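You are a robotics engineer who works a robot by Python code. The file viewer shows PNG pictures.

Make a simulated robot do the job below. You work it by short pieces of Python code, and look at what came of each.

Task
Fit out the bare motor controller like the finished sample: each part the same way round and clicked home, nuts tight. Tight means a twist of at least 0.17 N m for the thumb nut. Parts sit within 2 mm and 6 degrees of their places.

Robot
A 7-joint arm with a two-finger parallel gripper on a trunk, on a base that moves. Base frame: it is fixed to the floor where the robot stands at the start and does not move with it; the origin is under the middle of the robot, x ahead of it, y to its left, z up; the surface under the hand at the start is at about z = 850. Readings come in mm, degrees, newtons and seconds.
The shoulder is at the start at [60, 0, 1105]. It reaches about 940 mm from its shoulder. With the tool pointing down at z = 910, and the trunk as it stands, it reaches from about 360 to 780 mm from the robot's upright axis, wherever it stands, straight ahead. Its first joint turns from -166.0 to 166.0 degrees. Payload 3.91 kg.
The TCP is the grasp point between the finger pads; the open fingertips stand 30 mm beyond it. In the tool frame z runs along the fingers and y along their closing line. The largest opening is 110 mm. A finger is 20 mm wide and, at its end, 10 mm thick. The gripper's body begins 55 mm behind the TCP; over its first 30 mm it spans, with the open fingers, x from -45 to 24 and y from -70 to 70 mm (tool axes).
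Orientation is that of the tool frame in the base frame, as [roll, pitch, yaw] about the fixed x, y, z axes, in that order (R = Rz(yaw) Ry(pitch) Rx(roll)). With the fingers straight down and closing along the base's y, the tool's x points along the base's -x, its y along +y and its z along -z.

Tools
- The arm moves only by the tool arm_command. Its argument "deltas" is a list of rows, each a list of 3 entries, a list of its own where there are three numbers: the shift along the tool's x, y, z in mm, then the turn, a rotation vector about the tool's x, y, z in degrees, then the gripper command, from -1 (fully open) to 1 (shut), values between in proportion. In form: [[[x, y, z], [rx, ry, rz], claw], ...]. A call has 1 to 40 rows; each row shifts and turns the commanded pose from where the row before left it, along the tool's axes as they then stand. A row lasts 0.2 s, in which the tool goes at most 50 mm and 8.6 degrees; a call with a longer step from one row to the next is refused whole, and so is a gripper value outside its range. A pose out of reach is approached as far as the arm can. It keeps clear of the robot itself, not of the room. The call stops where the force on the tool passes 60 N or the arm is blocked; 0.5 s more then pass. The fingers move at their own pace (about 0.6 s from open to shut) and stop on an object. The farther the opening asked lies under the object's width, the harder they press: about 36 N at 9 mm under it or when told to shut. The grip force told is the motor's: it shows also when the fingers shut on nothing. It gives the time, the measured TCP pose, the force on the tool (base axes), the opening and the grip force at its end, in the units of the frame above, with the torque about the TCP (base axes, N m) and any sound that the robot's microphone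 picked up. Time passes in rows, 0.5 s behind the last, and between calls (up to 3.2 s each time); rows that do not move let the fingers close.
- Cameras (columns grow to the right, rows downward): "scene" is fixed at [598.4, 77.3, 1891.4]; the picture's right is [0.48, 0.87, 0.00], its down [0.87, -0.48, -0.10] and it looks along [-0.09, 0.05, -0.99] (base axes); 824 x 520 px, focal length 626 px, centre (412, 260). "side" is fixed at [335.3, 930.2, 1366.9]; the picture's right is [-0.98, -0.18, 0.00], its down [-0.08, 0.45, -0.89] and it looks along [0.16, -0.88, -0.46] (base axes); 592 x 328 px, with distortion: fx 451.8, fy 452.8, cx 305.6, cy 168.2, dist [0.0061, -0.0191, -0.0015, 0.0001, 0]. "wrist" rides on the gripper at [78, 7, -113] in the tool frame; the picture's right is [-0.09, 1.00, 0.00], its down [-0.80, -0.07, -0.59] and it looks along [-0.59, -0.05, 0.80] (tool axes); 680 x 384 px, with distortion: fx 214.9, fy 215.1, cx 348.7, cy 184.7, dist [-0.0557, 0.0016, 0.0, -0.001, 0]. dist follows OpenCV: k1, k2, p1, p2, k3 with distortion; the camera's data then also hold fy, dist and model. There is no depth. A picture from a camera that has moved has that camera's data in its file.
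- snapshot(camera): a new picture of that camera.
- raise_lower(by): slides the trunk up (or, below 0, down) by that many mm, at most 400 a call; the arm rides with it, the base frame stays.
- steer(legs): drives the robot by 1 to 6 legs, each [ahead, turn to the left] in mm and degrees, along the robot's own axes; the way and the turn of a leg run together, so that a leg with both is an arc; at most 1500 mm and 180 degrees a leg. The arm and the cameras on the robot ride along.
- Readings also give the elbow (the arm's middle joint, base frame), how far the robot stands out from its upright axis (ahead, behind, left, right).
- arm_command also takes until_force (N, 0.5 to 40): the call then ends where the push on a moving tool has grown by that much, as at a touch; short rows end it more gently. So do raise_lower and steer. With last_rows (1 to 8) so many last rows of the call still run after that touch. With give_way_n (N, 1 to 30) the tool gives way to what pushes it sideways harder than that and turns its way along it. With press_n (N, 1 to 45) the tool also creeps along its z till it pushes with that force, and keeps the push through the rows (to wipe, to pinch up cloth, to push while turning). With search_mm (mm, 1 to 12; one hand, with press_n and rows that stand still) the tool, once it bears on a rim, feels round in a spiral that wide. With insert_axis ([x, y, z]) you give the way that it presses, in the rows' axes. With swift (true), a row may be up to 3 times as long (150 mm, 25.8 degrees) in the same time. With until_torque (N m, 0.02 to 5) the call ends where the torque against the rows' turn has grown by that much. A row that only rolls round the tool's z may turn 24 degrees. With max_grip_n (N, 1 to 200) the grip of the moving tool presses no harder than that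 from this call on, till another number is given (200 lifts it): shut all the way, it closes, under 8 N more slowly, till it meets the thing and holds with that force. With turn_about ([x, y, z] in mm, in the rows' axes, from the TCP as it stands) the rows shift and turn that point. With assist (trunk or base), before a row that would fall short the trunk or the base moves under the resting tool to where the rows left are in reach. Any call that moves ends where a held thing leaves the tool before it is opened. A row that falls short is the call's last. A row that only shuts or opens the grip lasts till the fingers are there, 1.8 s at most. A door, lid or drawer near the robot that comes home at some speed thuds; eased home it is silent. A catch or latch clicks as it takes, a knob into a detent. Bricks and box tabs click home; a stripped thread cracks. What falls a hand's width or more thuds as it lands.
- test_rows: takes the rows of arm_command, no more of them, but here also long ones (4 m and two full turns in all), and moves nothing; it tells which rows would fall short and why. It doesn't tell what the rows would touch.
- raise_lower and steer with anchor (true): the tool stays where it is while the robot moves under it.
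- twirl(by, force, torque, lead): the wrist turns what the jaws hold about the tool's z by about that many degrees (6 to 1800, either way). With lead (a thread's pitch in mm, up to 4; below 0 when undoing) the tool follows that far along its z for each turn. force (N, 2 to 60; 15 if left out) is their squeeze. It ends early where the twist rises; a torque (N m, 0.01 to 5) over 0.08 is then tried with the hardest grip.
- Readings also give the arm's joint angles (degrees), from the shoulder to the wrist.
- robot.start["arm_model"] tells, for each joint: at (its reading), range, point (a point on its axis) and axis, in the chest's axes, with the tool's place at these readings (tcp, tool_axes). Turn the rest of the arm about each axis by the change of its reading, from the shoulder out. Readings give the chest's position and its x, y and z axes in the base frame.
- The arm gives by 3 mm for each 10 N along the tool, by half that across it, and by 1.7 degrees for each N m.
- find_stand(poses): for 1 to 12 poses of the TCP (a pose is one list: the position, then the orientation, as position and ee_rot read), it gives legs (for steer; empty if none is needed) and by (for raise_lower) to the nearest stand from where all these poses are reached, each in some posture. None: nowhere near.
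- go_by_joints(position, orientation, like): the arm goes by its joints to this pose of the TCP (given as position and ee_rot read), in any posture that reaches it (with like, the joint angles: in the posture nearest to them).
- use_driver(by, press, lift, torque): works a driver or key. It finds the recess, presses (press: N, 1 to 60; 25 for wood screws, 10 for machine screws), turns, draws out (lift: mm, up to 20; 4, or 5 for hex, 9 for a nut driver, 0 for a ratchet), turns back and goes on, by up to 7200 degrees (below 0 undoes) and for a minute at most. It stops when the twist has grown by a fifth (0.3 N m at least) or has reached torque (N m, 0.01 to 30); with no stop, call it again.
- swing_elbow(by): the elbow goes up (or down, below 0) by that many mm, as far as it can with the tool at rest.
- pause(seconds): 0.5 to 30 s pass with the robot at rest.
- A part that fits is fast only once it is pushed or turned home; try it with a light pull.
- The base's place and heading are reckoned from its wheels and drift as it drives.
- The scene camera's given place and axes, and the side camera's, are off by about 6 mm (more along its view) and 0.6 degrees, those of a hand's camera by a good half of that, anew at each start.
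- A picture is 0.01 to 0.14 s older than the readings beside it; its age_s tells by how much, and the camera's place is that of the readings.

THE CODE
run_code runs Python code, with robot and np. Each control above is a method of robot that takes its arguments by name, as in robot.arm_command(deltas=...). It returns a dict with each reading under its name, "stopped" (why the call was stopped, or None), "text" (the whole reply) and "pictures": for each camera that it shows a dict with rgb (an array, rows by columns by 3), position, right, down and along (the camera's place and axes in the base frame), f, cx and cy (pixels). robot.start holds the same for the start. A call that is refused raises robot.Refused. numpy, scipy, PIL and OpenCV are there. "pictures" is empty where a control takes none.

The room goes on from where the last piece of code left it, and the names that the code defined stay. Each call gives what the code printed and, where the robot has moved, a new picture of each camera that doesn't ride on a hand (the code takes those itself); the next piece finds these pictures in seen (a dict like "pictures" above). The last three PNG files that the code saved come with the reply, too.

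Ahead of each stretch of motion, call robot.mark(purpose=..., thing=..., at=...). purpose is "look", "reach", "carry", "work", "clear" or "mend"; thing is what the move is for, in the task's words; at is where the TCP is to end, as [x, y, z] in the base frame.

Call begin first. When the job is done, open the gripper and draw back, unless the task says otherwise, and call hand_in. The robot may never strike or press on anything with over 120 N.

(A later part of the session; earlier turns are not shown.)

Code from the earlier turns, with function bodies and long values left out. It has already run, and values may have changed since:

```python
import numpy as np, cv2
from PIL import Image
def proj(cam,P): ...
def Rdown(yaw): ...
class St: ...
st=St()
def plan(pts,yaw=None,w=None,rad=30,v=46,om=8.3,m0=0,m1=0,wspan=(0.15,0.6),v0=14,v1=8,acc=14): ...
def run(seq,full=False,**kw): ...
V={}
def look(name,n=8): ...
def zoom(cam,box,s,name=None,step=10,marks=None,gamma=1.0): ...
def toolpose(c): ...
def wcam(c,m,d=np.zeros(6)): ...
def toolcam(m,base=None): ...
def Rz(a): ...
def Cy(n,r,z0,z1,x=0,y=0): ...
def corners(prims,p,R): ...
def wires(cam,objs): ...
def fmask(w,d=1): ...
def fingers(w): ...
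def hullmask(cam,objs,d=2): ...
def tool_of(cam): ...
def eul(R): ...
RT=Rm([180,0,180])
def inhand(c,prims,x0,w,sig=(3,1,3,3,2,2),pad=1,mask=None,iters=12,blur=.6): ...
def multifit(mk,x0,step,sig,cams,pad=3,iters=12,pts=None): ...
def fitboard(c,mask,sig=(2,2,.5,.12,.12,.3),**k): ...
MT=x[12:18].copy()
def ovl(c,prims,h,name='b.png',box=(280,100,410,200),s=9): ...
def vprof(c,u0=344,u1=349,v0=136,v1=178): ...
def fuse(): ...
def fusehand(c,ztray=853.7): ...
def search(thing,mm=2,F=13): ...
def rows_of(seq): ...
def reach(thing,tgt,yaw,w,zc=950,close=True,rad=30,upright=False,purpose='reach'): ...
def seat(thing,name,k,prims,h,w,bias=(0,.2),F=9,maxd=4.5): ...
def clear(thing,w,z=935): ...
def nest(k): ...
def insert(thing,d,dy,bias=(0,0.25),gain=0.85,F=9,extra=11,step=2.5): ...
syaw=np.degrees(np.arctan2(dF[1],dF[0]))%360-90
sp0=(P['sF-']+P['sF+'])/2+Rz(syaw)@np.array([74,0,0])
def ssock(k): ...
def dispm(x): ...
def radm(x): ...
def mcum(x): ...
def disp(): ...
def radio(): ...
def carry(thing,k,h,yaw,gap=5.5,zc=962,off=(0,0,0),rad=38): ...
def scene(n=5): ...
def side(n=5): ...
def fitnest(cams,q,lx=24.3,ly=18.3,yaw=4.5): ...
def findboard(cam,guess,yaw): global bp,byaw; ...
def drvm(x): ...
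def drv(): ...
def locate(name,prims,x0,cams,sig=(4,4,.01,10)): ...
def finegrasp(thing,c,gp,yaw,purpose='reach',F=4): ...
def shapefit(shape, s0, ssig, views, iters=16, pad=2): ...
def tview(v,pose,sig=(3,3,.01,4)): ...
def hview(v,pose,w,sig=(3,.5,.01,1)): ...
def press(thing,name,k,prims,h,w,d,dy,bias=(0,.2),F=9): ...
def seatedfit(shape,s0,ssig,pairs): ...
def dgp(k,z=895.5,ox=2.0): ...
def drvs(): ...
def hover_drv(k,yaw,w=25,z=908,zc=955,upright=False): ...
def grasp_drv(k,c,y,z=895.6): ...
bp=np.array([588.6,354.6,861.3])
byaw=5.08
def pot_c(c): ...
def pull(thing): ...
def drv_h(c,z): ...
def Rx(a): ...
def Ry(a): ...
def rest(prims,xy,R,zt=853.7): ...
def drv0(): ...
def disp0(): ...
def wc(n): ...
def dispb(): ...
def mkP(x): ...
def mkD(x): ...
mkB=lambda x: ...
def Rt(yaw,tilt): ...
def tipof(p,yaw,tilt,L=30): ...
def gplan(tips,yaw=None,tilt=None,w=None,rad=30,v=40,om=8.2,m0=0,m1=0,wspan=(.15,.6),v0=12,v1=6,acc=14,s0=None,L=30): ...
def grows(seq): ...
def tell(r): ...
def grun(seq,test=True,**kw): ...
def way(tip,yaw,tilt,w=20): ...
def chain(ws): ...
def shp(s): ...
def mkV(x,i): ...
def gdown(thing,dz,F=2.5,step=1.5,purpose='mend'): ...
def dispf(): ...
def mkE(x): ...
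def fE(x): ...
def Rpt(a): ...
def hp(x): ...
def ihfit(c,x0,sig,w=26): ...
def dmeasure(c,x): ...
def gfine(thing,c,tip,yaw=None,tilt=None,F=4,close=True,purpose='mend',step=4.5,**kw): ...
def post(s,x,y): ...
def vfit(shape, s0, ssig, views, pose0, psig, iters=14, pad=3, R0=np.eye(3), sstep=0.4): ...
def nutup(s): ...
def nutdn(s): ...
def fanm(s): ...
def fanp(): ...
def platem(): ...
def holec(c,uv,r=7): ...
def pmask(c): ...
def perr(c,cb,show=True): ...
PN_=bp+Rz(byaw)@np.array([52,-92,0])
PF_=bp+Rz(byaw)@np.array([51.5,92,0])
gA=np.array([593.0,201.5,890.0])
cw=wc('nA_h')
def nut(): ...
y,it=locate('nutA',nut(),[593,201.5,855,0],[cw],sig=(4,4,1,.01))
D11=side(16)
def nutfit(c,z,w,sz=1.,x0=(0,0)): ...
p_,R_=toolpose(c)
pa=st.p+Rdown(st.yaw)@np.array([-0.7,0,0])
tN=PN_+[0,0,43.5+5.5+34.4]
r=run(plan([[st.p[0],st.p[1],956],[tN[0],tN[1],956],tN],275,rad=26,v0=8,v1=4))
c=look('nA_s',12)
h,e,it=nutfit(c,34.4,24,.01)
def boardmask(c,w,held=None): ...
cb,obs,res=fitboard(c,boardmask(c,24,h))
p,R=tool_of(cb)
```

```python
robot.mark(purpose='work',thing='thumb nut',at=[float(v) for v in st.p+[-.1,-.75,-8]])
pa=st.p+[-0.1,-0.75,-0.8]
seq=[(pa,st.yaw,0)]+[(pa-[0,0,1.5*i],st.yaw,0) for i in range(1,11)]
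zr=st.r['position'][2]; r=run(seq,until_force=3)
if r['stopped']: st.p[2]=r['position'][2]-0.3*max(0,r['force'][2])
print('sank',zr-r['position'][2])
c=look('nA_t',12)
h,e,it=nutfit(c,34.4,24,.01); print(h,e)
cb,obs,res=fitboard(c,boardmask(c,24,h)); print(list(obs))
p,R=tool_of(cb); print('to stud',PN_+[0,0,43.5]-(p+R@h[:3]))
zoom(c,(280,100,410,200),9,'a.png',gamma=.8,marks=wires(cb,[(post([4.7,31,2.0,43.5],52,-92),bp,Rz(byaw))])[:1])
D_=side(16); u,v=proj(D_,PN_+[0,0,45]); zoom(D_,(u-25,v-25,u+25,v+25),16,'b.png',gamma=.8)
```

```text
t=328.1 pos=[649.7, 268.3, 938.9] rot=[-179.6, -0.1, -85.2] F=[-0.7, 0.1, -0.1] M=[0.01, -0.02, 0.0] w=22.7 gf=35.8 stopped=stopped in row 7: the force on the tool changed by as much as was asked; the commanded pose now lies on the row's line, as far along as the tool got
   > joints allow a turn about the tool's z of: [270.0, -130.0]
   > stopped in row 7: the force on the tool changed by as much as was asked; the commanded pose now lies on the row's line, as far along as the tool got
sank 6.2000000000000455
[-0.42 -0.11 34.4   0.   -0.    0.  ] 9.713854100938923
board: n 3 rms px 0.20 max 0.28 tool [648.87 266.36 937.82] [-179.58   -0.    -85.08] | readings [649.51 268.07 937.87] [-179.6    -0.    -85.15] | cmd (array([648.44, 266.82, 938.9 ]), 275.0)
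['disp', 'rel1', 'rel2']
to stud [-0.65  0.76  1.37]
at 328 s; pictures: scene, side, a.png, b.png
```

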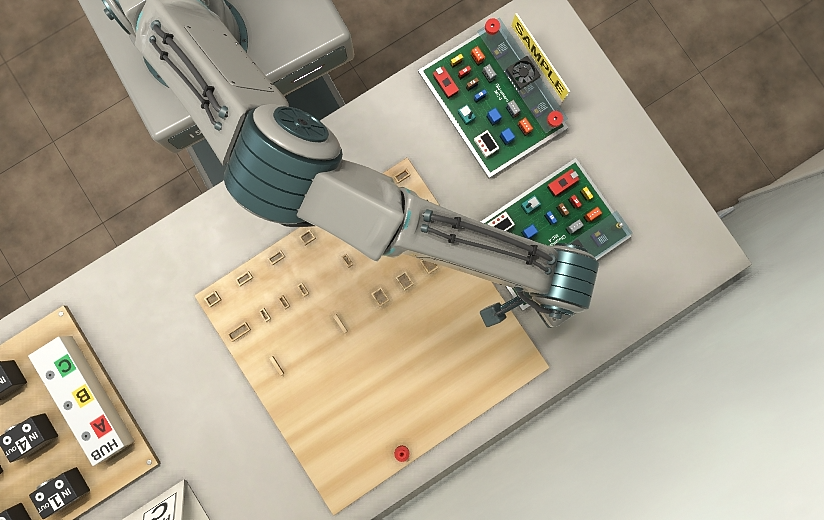

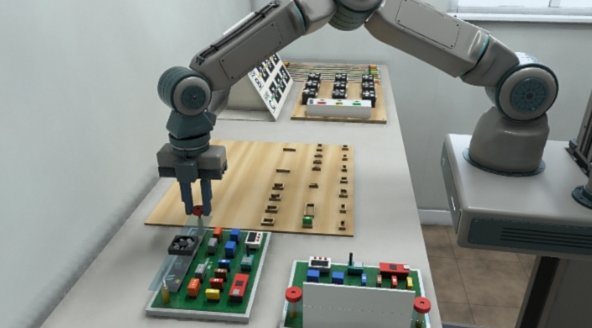

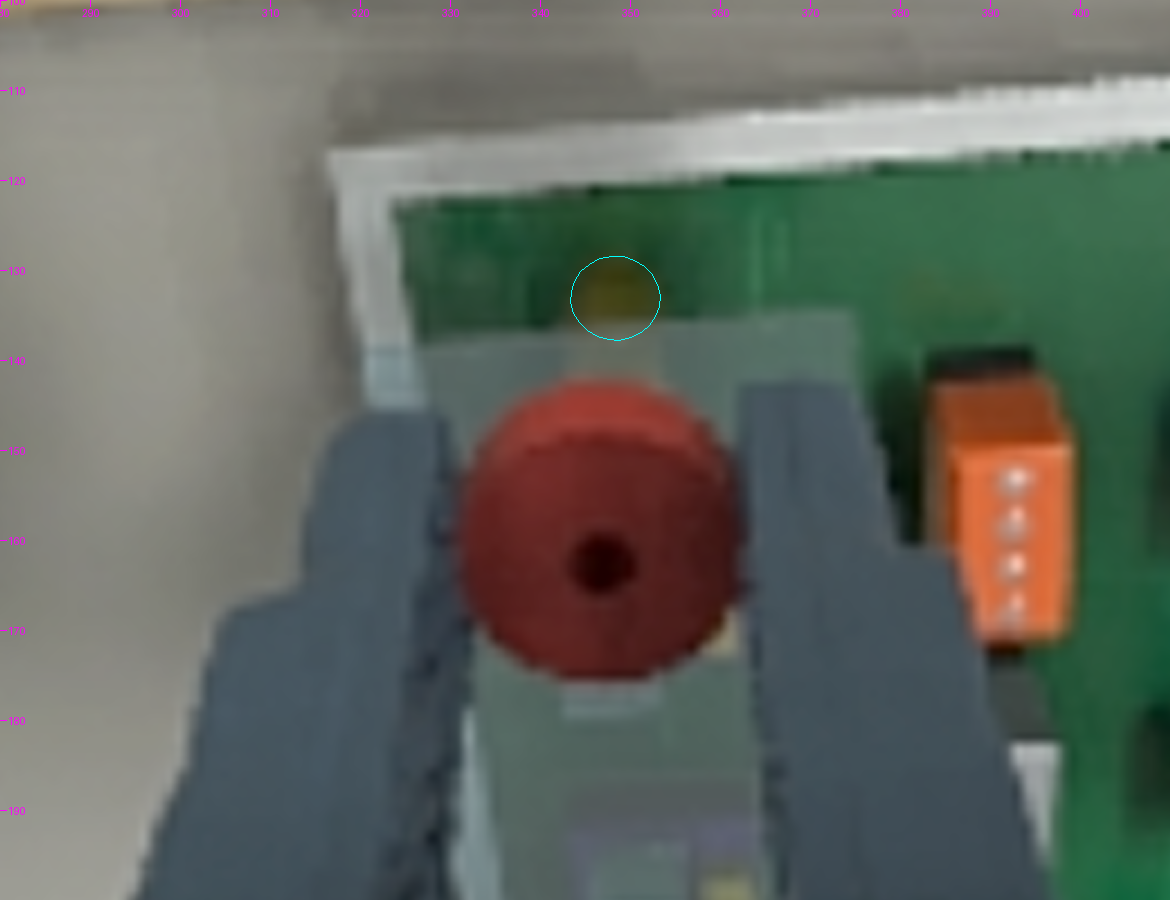

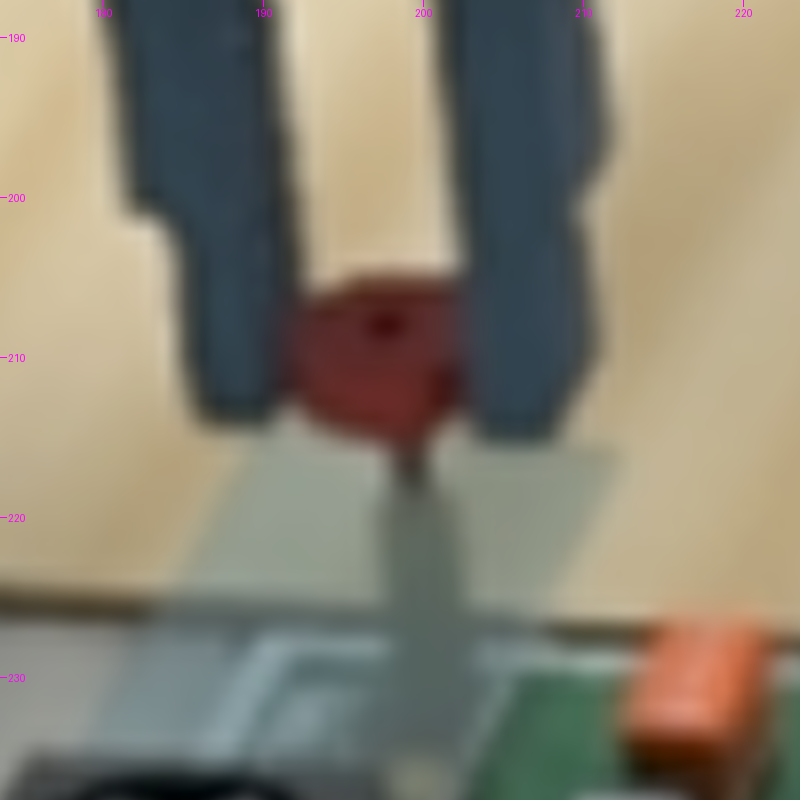

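```python
robot.mark(purpose='work',thing='thumb nut',at=[float(v) for v in st.p+[-.5,.5,-1]])
pa=st.p+[-0.5,0.5,0]
seq=[(pa,st.yaw,0)]+[(pa,st.yaw-20*i,0) for i in range(1,12)]
zr=st.r['position'][2]; r=run(seq,press_n=4,until_torque=0.12,full=True)
st.p[2]=r['position'][2]-0.3*max(0,r['force'][2])
c=look('nA_t2',12)
h,e,it=nutfit(c,34.4,24,.01); print(h,e)
cb,obs,res=fitboard(c,boardmask(c,24,h)); print(list(obs))
p,R=tool_of(cb); print('to stud',PN_+[0,0,43.5]-(p+R@h[:3]))
zoom(c,(280,100,410,200),9,'a.png',gamma=.8,marks=wires(cb,[(post([4.7,31,2.0,43.5],52,-92),bp,Rz(byaw))])[:1])
```

```text
clock: 331.0
position: [647.4, 268.2, 931.6]
ee_rot: [179.7, -0.4, 54.6]
force: [-0.1, 1.0, 1.5]
moment: [0.04, 0.04, 0.01]
gripper_width: 22.3
finger_force: 36.2
joint angles: [-29.7, 54.5, -9.9, 68.9, 9.5, 56.9, 144.4]
elbow: [348.2, 160.1, 1294.9]
joints allow a turn about the tool's z of: [50.0, -350.0]
trunk travel left (down, up): [-549.0, 61.0]
robot x, y, heading: [-2.5, 1.6, -0.1]
stands out: [723.0, 250.0, 351.0, 258.0]
chest position: [-0.7, 1.3, 1103.3]
chest axes: [[1.0, 0.0036, 0.0001], [-0.0036, 1.0, -0.0003], [-0.0001, 0.0003, 1.0]]
[-0.03 -0.12 34.4   0.    0.    0.  ] 24.827569446292614
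board: n 9 rms px 0.34 max 0.79 tool [648.64 267.72 931.52] [179.7   -0.4   55.15] | readings [647.82 268.27 931.95] [179.77  -0.35  54.57] | cmd (array([647.94, 267.32, 931.15]), 55.0)
['disp', 'radio', 'mcu', 'rel1', 'rel2', 'f15', 'f75', 'f10', 'f20']
to stud [-0.27 -0.29  7.68]
at 331 s; pictures: scene, side, a.png
```

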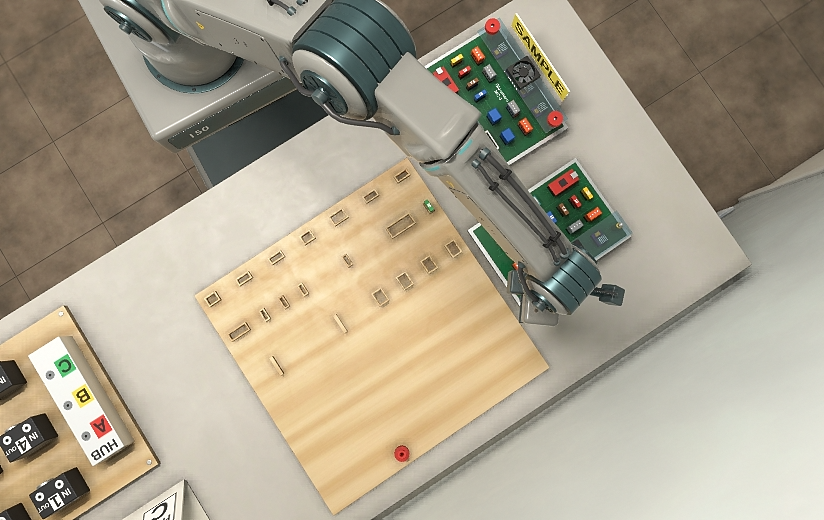

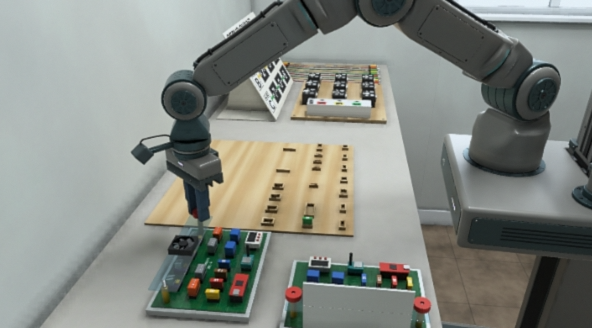

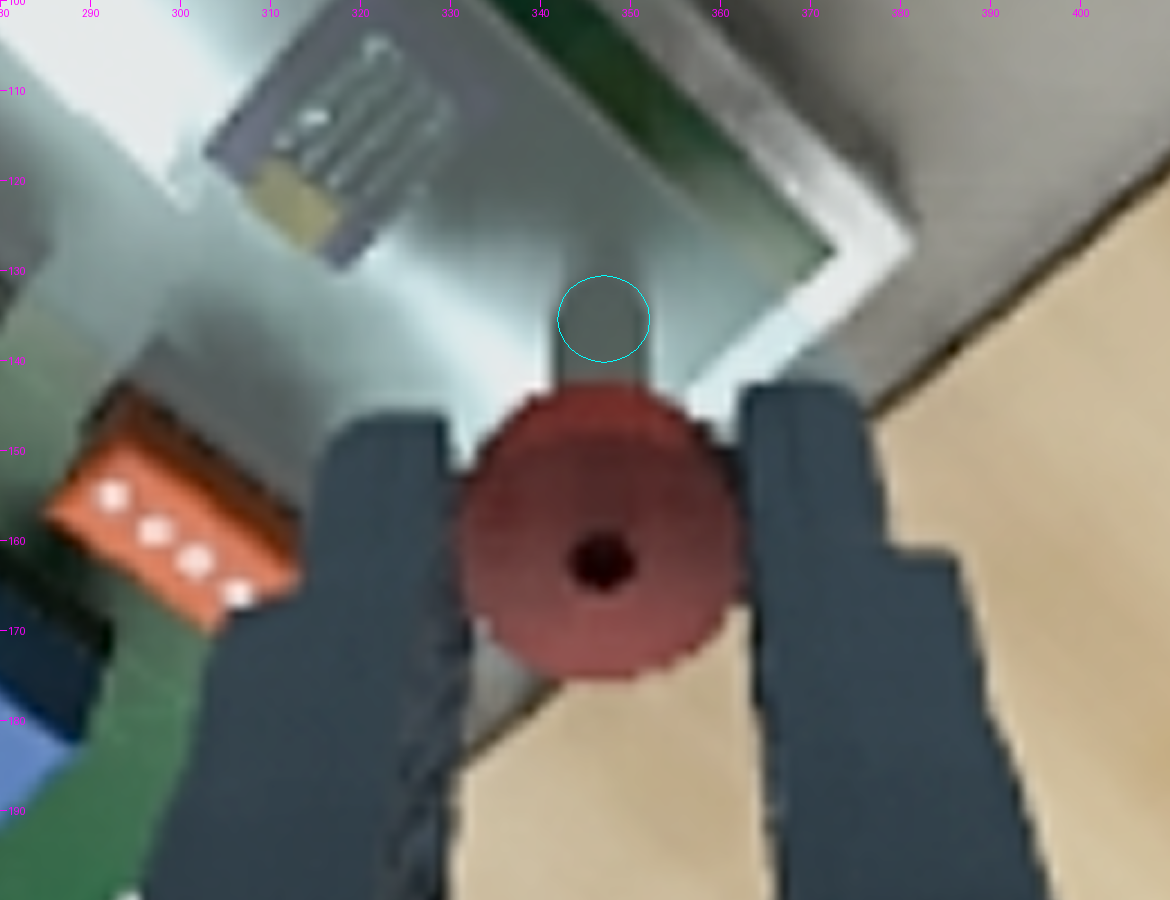

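```python
robot.mark(purpose='work',thing='thumb nut',at=[float(v) for v in st.p+[0,0,-1.5]])
r=robot.twirl(by=1080,force=15,torque=0.24,lead=0.8); st.r=r
print(r['text'])
c=look('nA_w',12); zoom(c,(280,100,410,200),9,'a.png',gamma=.8)
D_=side(16); u,v=proj(D_,PN_+[0,0,40]); zoom(D_,(u-25,v-25,u+25,v+25),16,'b.png',gamma=.8)
```

```text
clock: 392.2
position: [646.3, 266.8, 930.4]
ee_rot: [179.4, -0.2, 54.2]
force: [0.9, -0.2, -0.6]
mean force: [0.06, -0.26, -0.73]
moment: [0.02, 0.01, 0.01]
gripper_width: 35.8
finger_force: 0.0
joint angles: [-37.1, 56.5, -23.8, 69.1, 22.9, 58.5, 137.2]
elbow: [338.2, 194.3, 1283.6]
trunk travel left (down, up): [-549.0, 61.0]
robot x, y, heading: [-2.5, 1.6, -0.1]
stands out: [723.0, 250.0, 350.0, 258.0]
chest position: [-0.5, 1.2, 1103.3]
chest axes: [[1.0, 0.0038, -0.0001], [-0.0038, 1.0, -0.0002], [0.0001, 0.0002, 1.0]]
fingers rolled: 1080.0
strokes: 7
at 392 s; pictures: scene, side, a.png, b.png
```

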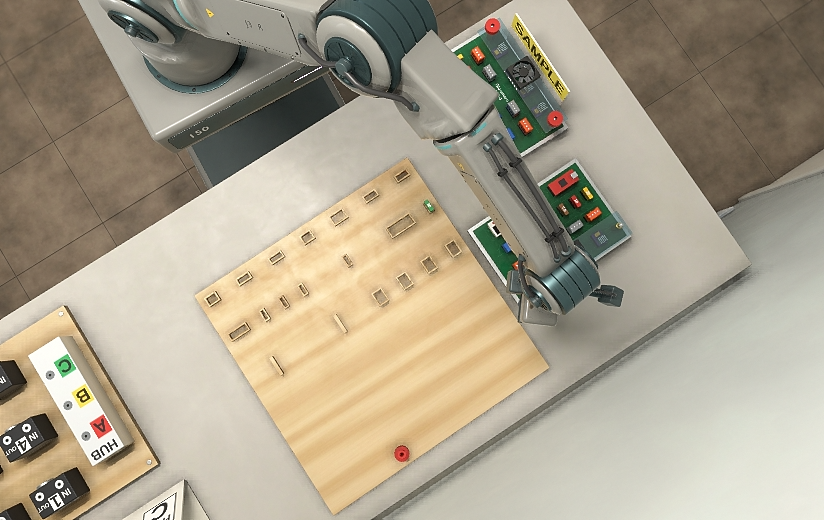

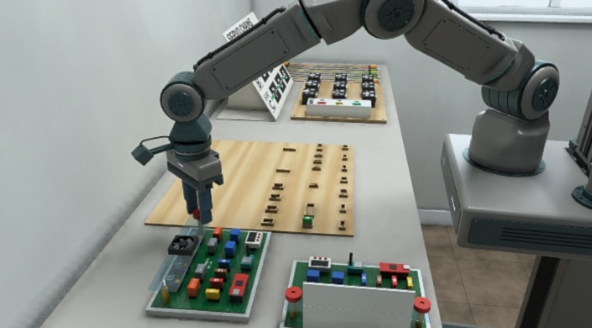

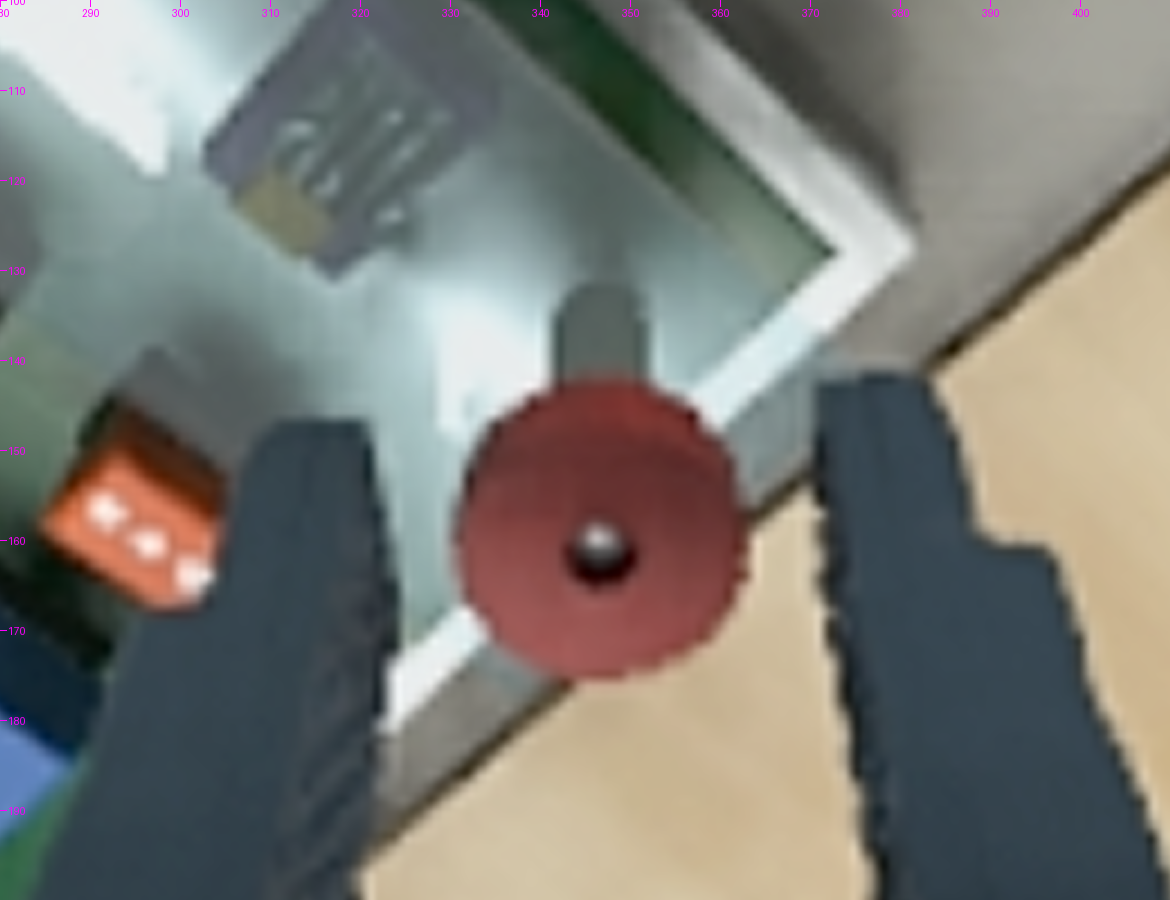

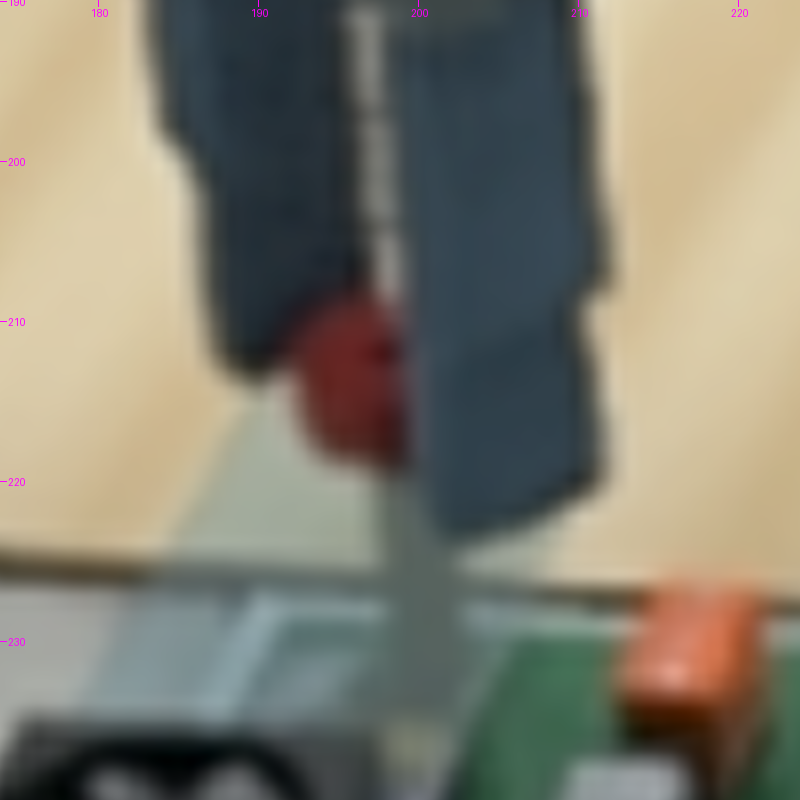

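```python
def nuth(c,P,w):
    cb,obs,res=fitboard(c,boardmask(c,w,[0,0,34.4]),verbose=False); p,R=tool_of(cb)
    mk=lambda x:[(nut(),np.array([P[0]+x[0],P[1]+x[1],bp[2]+x[2]]),np.eye(3)),(fingers(w),p,R)]
    x,e,it=multifit(mk,[0,0,35],[.3,.3,.3],[.02,.02,3],[cb],pad=2,iters=10,pts=corners(*mk([0,0,35])[0])); print('tool',p,eul(R),'nut foot',x,'top %.1f'%(x[2]+13.3),e,len(obs)); return x,p,R
nuth(V['nA_t2'],PN_,24); x,p,R=nuth(V['nA_w'],PN_,36)
for n_ in ('sample','radio_s','dp_s','nA_s'):
    cam=wc(n_)
    for yy in (-92,92):
        q=sp0+Rz(syaw)@np.array([52,yy,46]); print(n_,yy,proj(cam,q).round(0))
```

```text
tool [648.64 267.72 931.52] [179.7   -0.4   55.15] nut foot [-0.01  0.   35.24] top 48.5 25.469440247455832 9
tool [648.53 267.56 929.25] [179.45  -0.22  54.56] nut foot [ 0.04  0.01 33.3 ] top 46.6 24.479245931121415 8
sample -92 [236. 188.]
sample 92 [431. 174.]
radio_s -92 [447. 258.]
radio_s 92 [616. 246.]
dp_s -92 [-5769. -3805.]
dp_s 92 [-192425.  -37638.]
nA_s -92 [510. 270.]
nA_s 92 [630. 259.]
at 392 s; pictures: none, as the robot has not moved
```

```python
robot.mark(purpose='work',thing='thumb nut',at=[float(v) for v in np.array(st.r['position'])+[0,0,-.7]])
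r=robot.twirl(by=900,force=15,torque=0.24,lead=0.7); st.r=r
print(r['text'])
c=look('nA_w2',12); zoom(c,(280,100,410,200),9,'a.png',gamma=.8); x,p,R=nuth(c,PN_,r['gripper_width'])
```

```text
clock: 434.5
position: [648.3, 268.9, 928.8]
ee_rot: [-179.8, 0.2, 89.0]
force: [-0.6, -0.4, -0.8]
mean force: [0.15, -0.05, 0.24]
moment: [0.01, -0.02, -0.03]
gripper_width: 36.5
finger_force: 0.1
joint angles: [-33.9, 56.1, -17.8, 68.0, 17.1, 58.6, 105.9]
elbow: [343.4, 175.9, 1288.3]
trunk travel left (down, up): [-549.0, 61.0]
robot x, y, heading: [-2.5, 1.6, -0.1]
stands out: [706.0, 250.0, 371.0, 258.0]
chest position: [-0.5, 1.2, 1103.3]
chest axes: [[1.0, 0.0036, -0.0001], [-0.0036, 1.0, -0.0002], [0.0001, 0.0002, 1.0]]
fingers rolled: 504.0
strokes: 5
stopped: the twist at the wrist rose to the torque asked for
tool [649.11 269.2  928.43] [-179.89    0.22   89.15] nut foot [ 0.04 -0.01 32.98] top 46.3 19.033410091163173 8
at 435 s; pictures: scene, side, a.png
```

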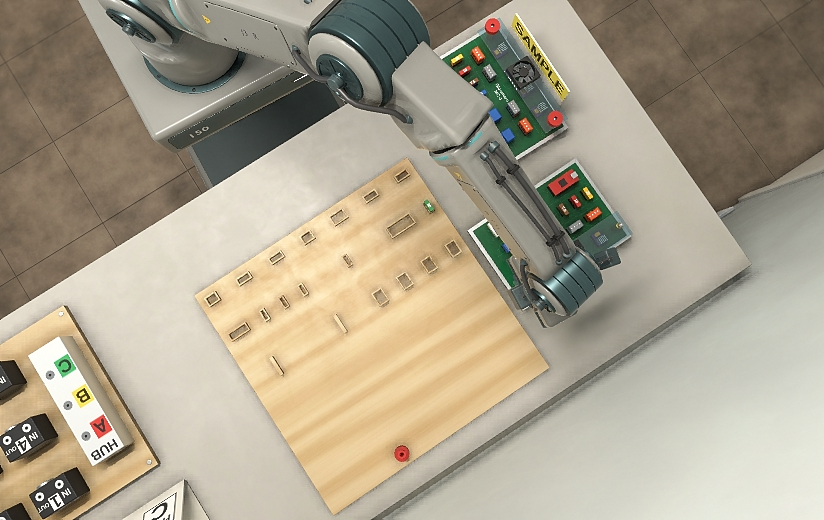

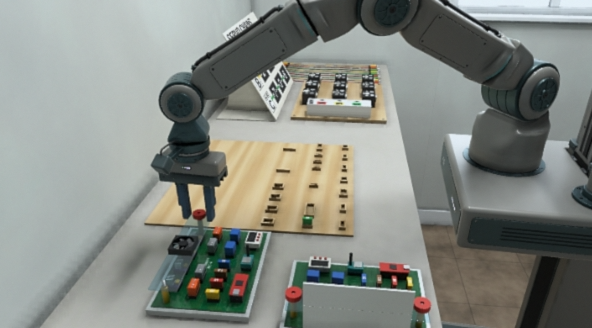

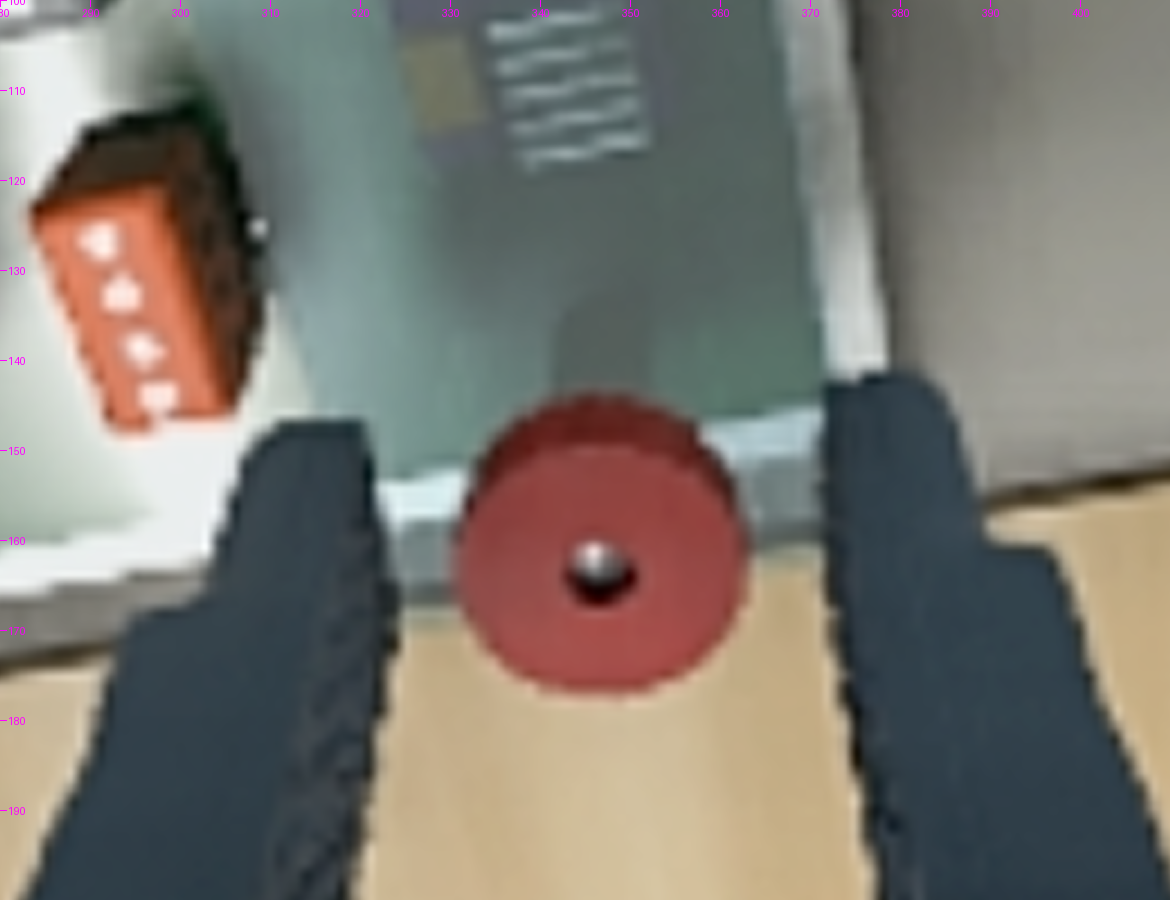

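```python
st.p=np.array([648.6,269.0,928.6]); st.yaw=89.15; st.tilt=0.; st.w=36.5
yB=180; TB=-52; ax=Rt(yB,TB)[:,2]; nB=np.array([780.5,-30.2,854.7]); tipB=nB+[4.7,0,9.6]
ws=[way([648,269,935],89,0),way(tipB-60*ax,yB,TB),way(tipB,yB,TB),way(tipB+[0,0,35],yB,TB),way([715,-35,900],225,5),way([660,-40,900],270,62),way([660,-40,865],270,62),way([660,-35,890],280,30),way([660,-30,860],290,0),way([660,-30,930],290,0),way([PF_[0],PF_[1],930],300,0),way([PF_[0],PF_[1],900],300,0)]
print(robot.test_rows(deltas=grows(chain(ws)))['text'])
t0=tipof(st.p,st.yaw,0)
robot.mark(purpose='clear',thing='thumb nut',at=[float(v) for v in st.p+[0,0,28]])
r=grun(gplan([t0+[0,0,28]],v0=8,v1=16))
robot.mark(purpose='mend',thing='thumb nut',at=[float(v) for v in tipB-30*ax])
t0=tipof(st.p,st.yaw,0)
seq=gplan([np.r_[t0[:2],935],np.r_[(tipB-80*ax)[:2],920],tipB-50*ax,tipB-17*ax],yB,TB,36,rad=25,m0=45,m1=40,v0=16,v1=5)
r=grun(seq)
c=look('nB_h',8); cw=wc('nB_h'); S12=scene(8)
def nutU(): return [Cy('disc',11.9,0,8.7),Cy('boss',6.5,8.7,13.3),Cy('hole',3.2,9,13.35)]
y,it=locate('nutB',nutU(),np.r_[nB,0],[cw],sig=(2,3,2,.01))
zoom(c,(280,100,410,200),9,'a.png',gamma=.8,marks=wires(cw,[(nutU(),y[:3],np.eye(3))]))
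p_,R_=toolpose(c); print(p_,eul(R_),'tip',p_+30*R_[:,2])
u,v=proj(S12,tipB); zoom(S12,(u-35,v-35,u+20,v+20),12,'b.png',marks=wires(S12,[(nutU(),y[:3],np.eye(3)),(fingers(36)[:2],p_,R_)]))
```

```text
every row is in reach
t=435.3 pos=[648.0, 270.7, 956.8] rot=[-179.8, 0.2, 89.0] F=[0.5, 0.6, 0.8] M=[-0.03, -0.01, 0.0] w=36.5 gf=0.2 stopped=None
   > joint angles: [-34.1, 53.9, -18.3, 67.3, 16.6, 61.4, 106.3]
   > joints allow a turn about the tool's z of: [80.0, -310.0]
t=439.2 pos=[746.2, -31.2, 894.6] rot=[-179.7, 51.8, -179.8] F=[-0.7, -0.4, -0.4] M=[-0.03, -0.02, -0.01] w=36.5 gf=0.2 stopped=None
   > joint angles: [-19.4, 57.6, -31.9, 98.7, -31.1, -30.1, 49.5]
   > joints allow a turn about the tool's z of: [300.0, -300.0]
nutB [780.2  -30.53 855.71  -0.  ] 12.5
[746.89 -31.29 894.36] [-179.73   51.79 -179.85] tip [770.46 -31.38 875.81]
at 439 s; pictures: scene, side, a.png, b.png
```

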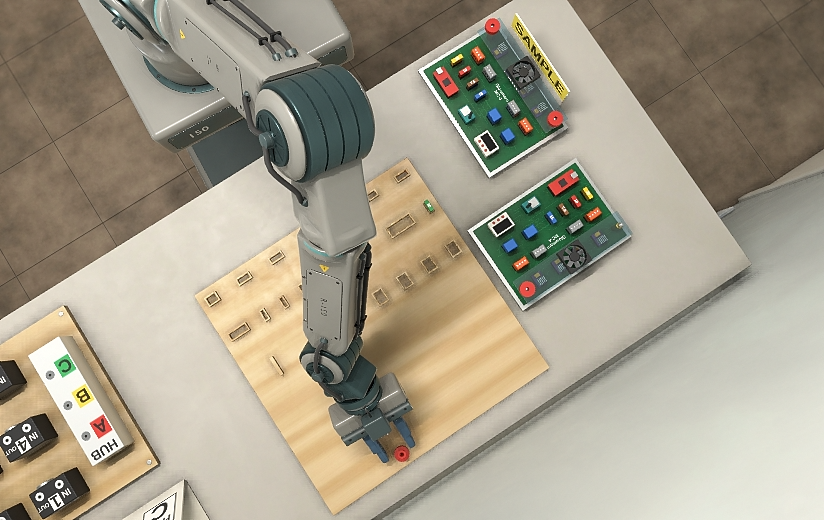

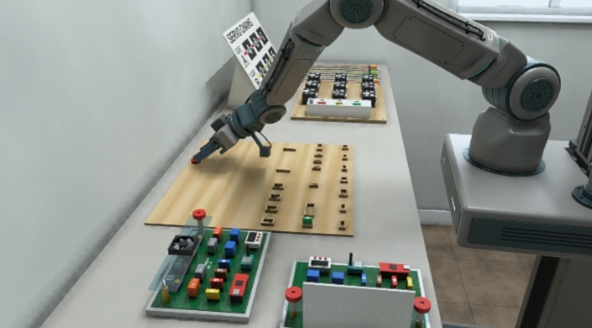

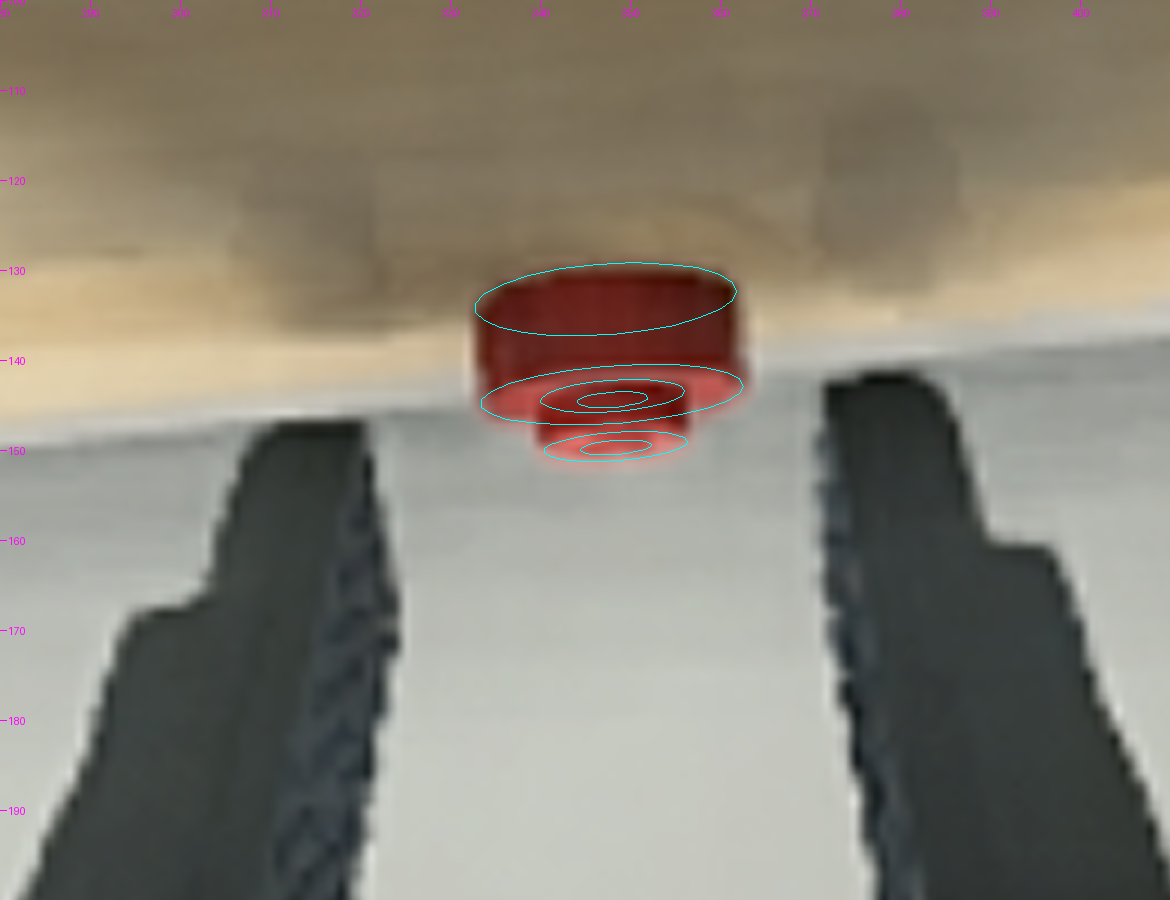

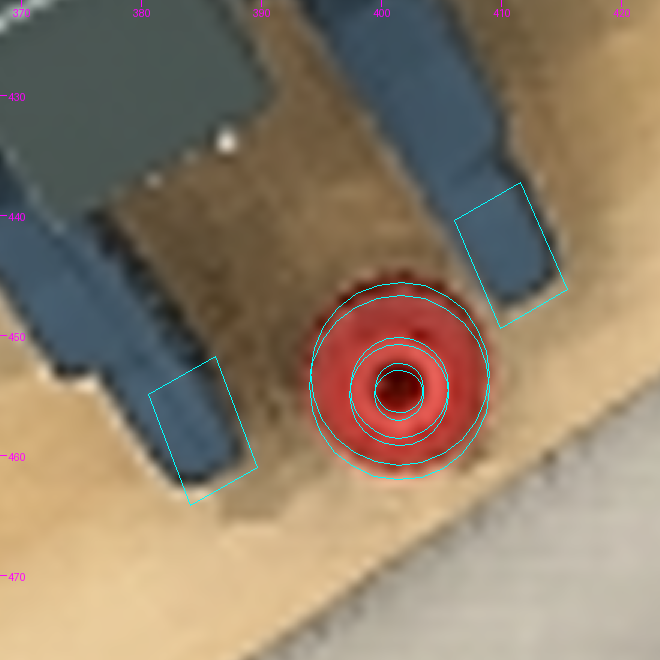

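```python
r=gfine('thumb nut',c,[785.4,-30.5,864.9],max_grip_n=15)
c=look('nB_g',8); cw=wc('nB_g'); S12=scene(8)
def nutU(): return [Cy('disc',12,0,8.1),Cy('boss',7,8.1,13),Cy('hole',3.2,9,13.05)]
p_,R_=toolpose(c)
mk=lambda x:[(nutU(),np.array(x[:3]),np.eye(3)),(fingers(24),p_,R_)]
y2,e,it=multifit(mk,y[:3],[.4,.4,.4],[.7,2,2],[cw],pad=2,pts=corners(*mk(y[:3])[0])); print(y2,e)
zoom(c,(280,100,410,200),9,'a.png',gamma=.8,marks=wires(cw,mk(y2)[:1]))
print(p_,eul(R_),'tip - nut',p_+30*R_[:,2]-y2)
u,v=proj(S12,tipB); zoom(S12,(u-35,v-35,u+20,v+20),12,'b.png',marks=wires(S12,[mk(y2)[0],(fingers(23)[:2],p_,R_)]))
```

```text
t=441.7 pos=[762.5, -29.1, 883.9] rot=[-179.7, 51.7, -179.9] F=[-0.6, 0.2, 0.3] M=[0.0, -0.01, 0.01] w=23.4 gf=14.1 stopped=None
   > joint angles: [-18.2, 59.7, -30.6, 94.7, -31.4, -28.3, 50.3]
   > joints allow a turn about the tool's z of: [310.0, -300.0]
[780.45 -29.95 855.61] 8.864252747426761
[762.98 -29.42 883.82] [-179.64   51.76 -179.88] tip - nut [6.09 0.38 9.64]
at 442 s; pictures: scene, side, a.png, b.png
```

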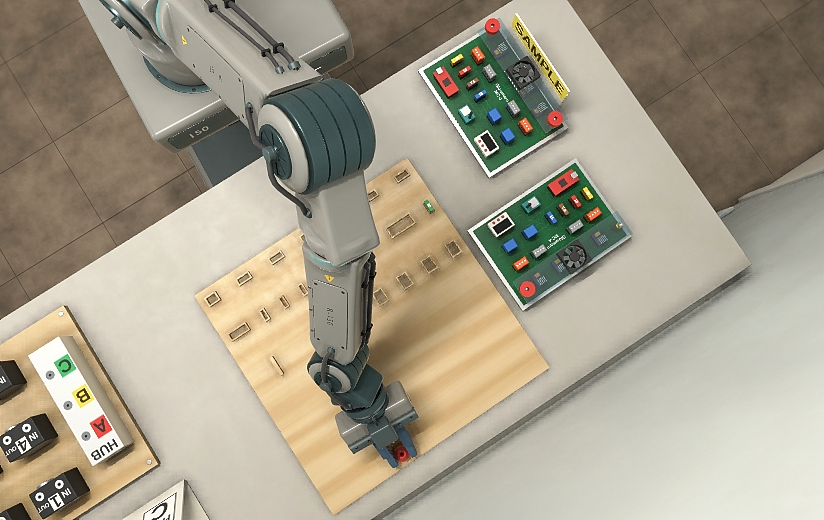

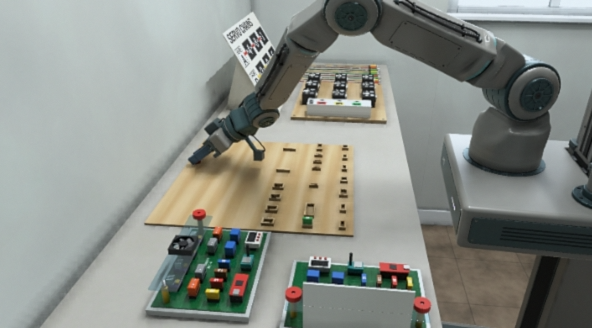

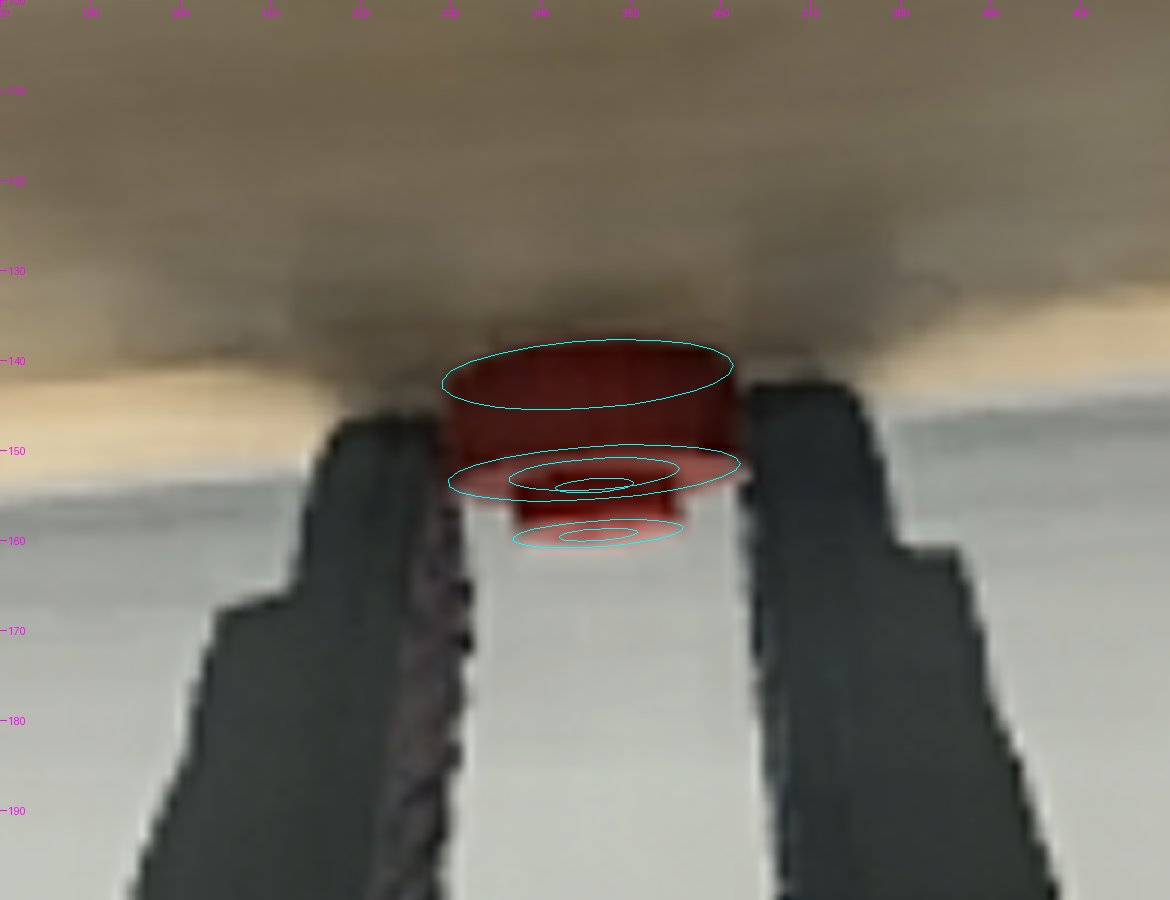

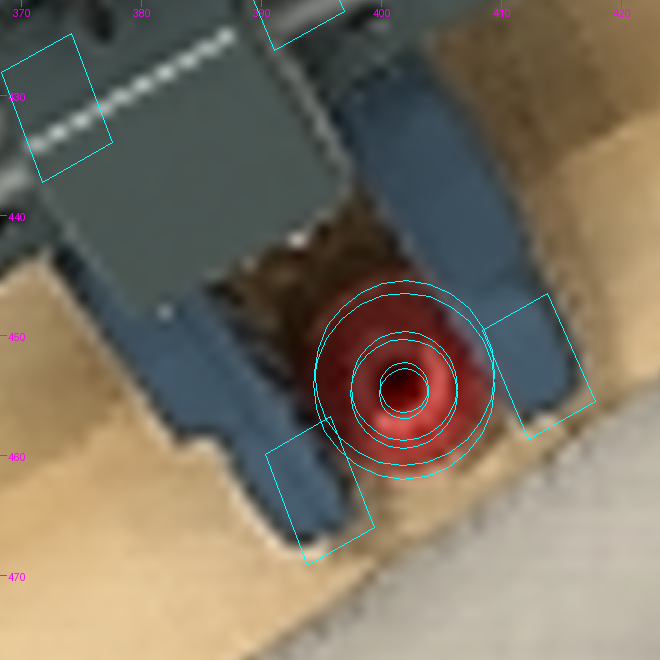

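```python
yE=270; TE=62; tipE=np.array([670,-40,865.3]); t0=tipof(st.p,st.yaw,st.tilt)
robot.mark(purpose='mend',thing='thumb nut',at=[float(v) for v in tipE-30*Rt(yE,TE)[:,2]])
seq=gplan([np.r_[t0[:2],895],np.r_[tipE[:2],895],tipE+[0,0,7]],yE,TE,rad=20,m0=10,m1=10,v0=7,v1=4)
r=grun(seq)
c=look('nB_e0',6); zoom(c,(280,100,410,200),9,'a.png',gamma=.8)
p_,R_=toolpose(c); print('tip',p_+30*R_[:,2])
D_=side(10); u,v=proj(D_,tipE+[0,60,20]); zoom(D_,(u-60,v-60,u+60,v+40),8,'b.png',gamma=.8)
```

```text
t=446.4 pos=[669.0, -15.0, 887.3] rot=[-179.7, -62.2, -90.3] F=[0.4, 0.2, 0.0] M=[-0.05, -0.02, -0.01] w=23.4 gf=14.3 stopped=None
   > joint angles: [-49.0, 100.4, -85.7, 69.5, -144.7, -67.8, 87.1]
   > joints allow a turn about the tool's z of: [90.0, -270.0]
tip [668.39 -41.24 873.23]
at 446 s; pictures: scene, side, a.png, b.png
```

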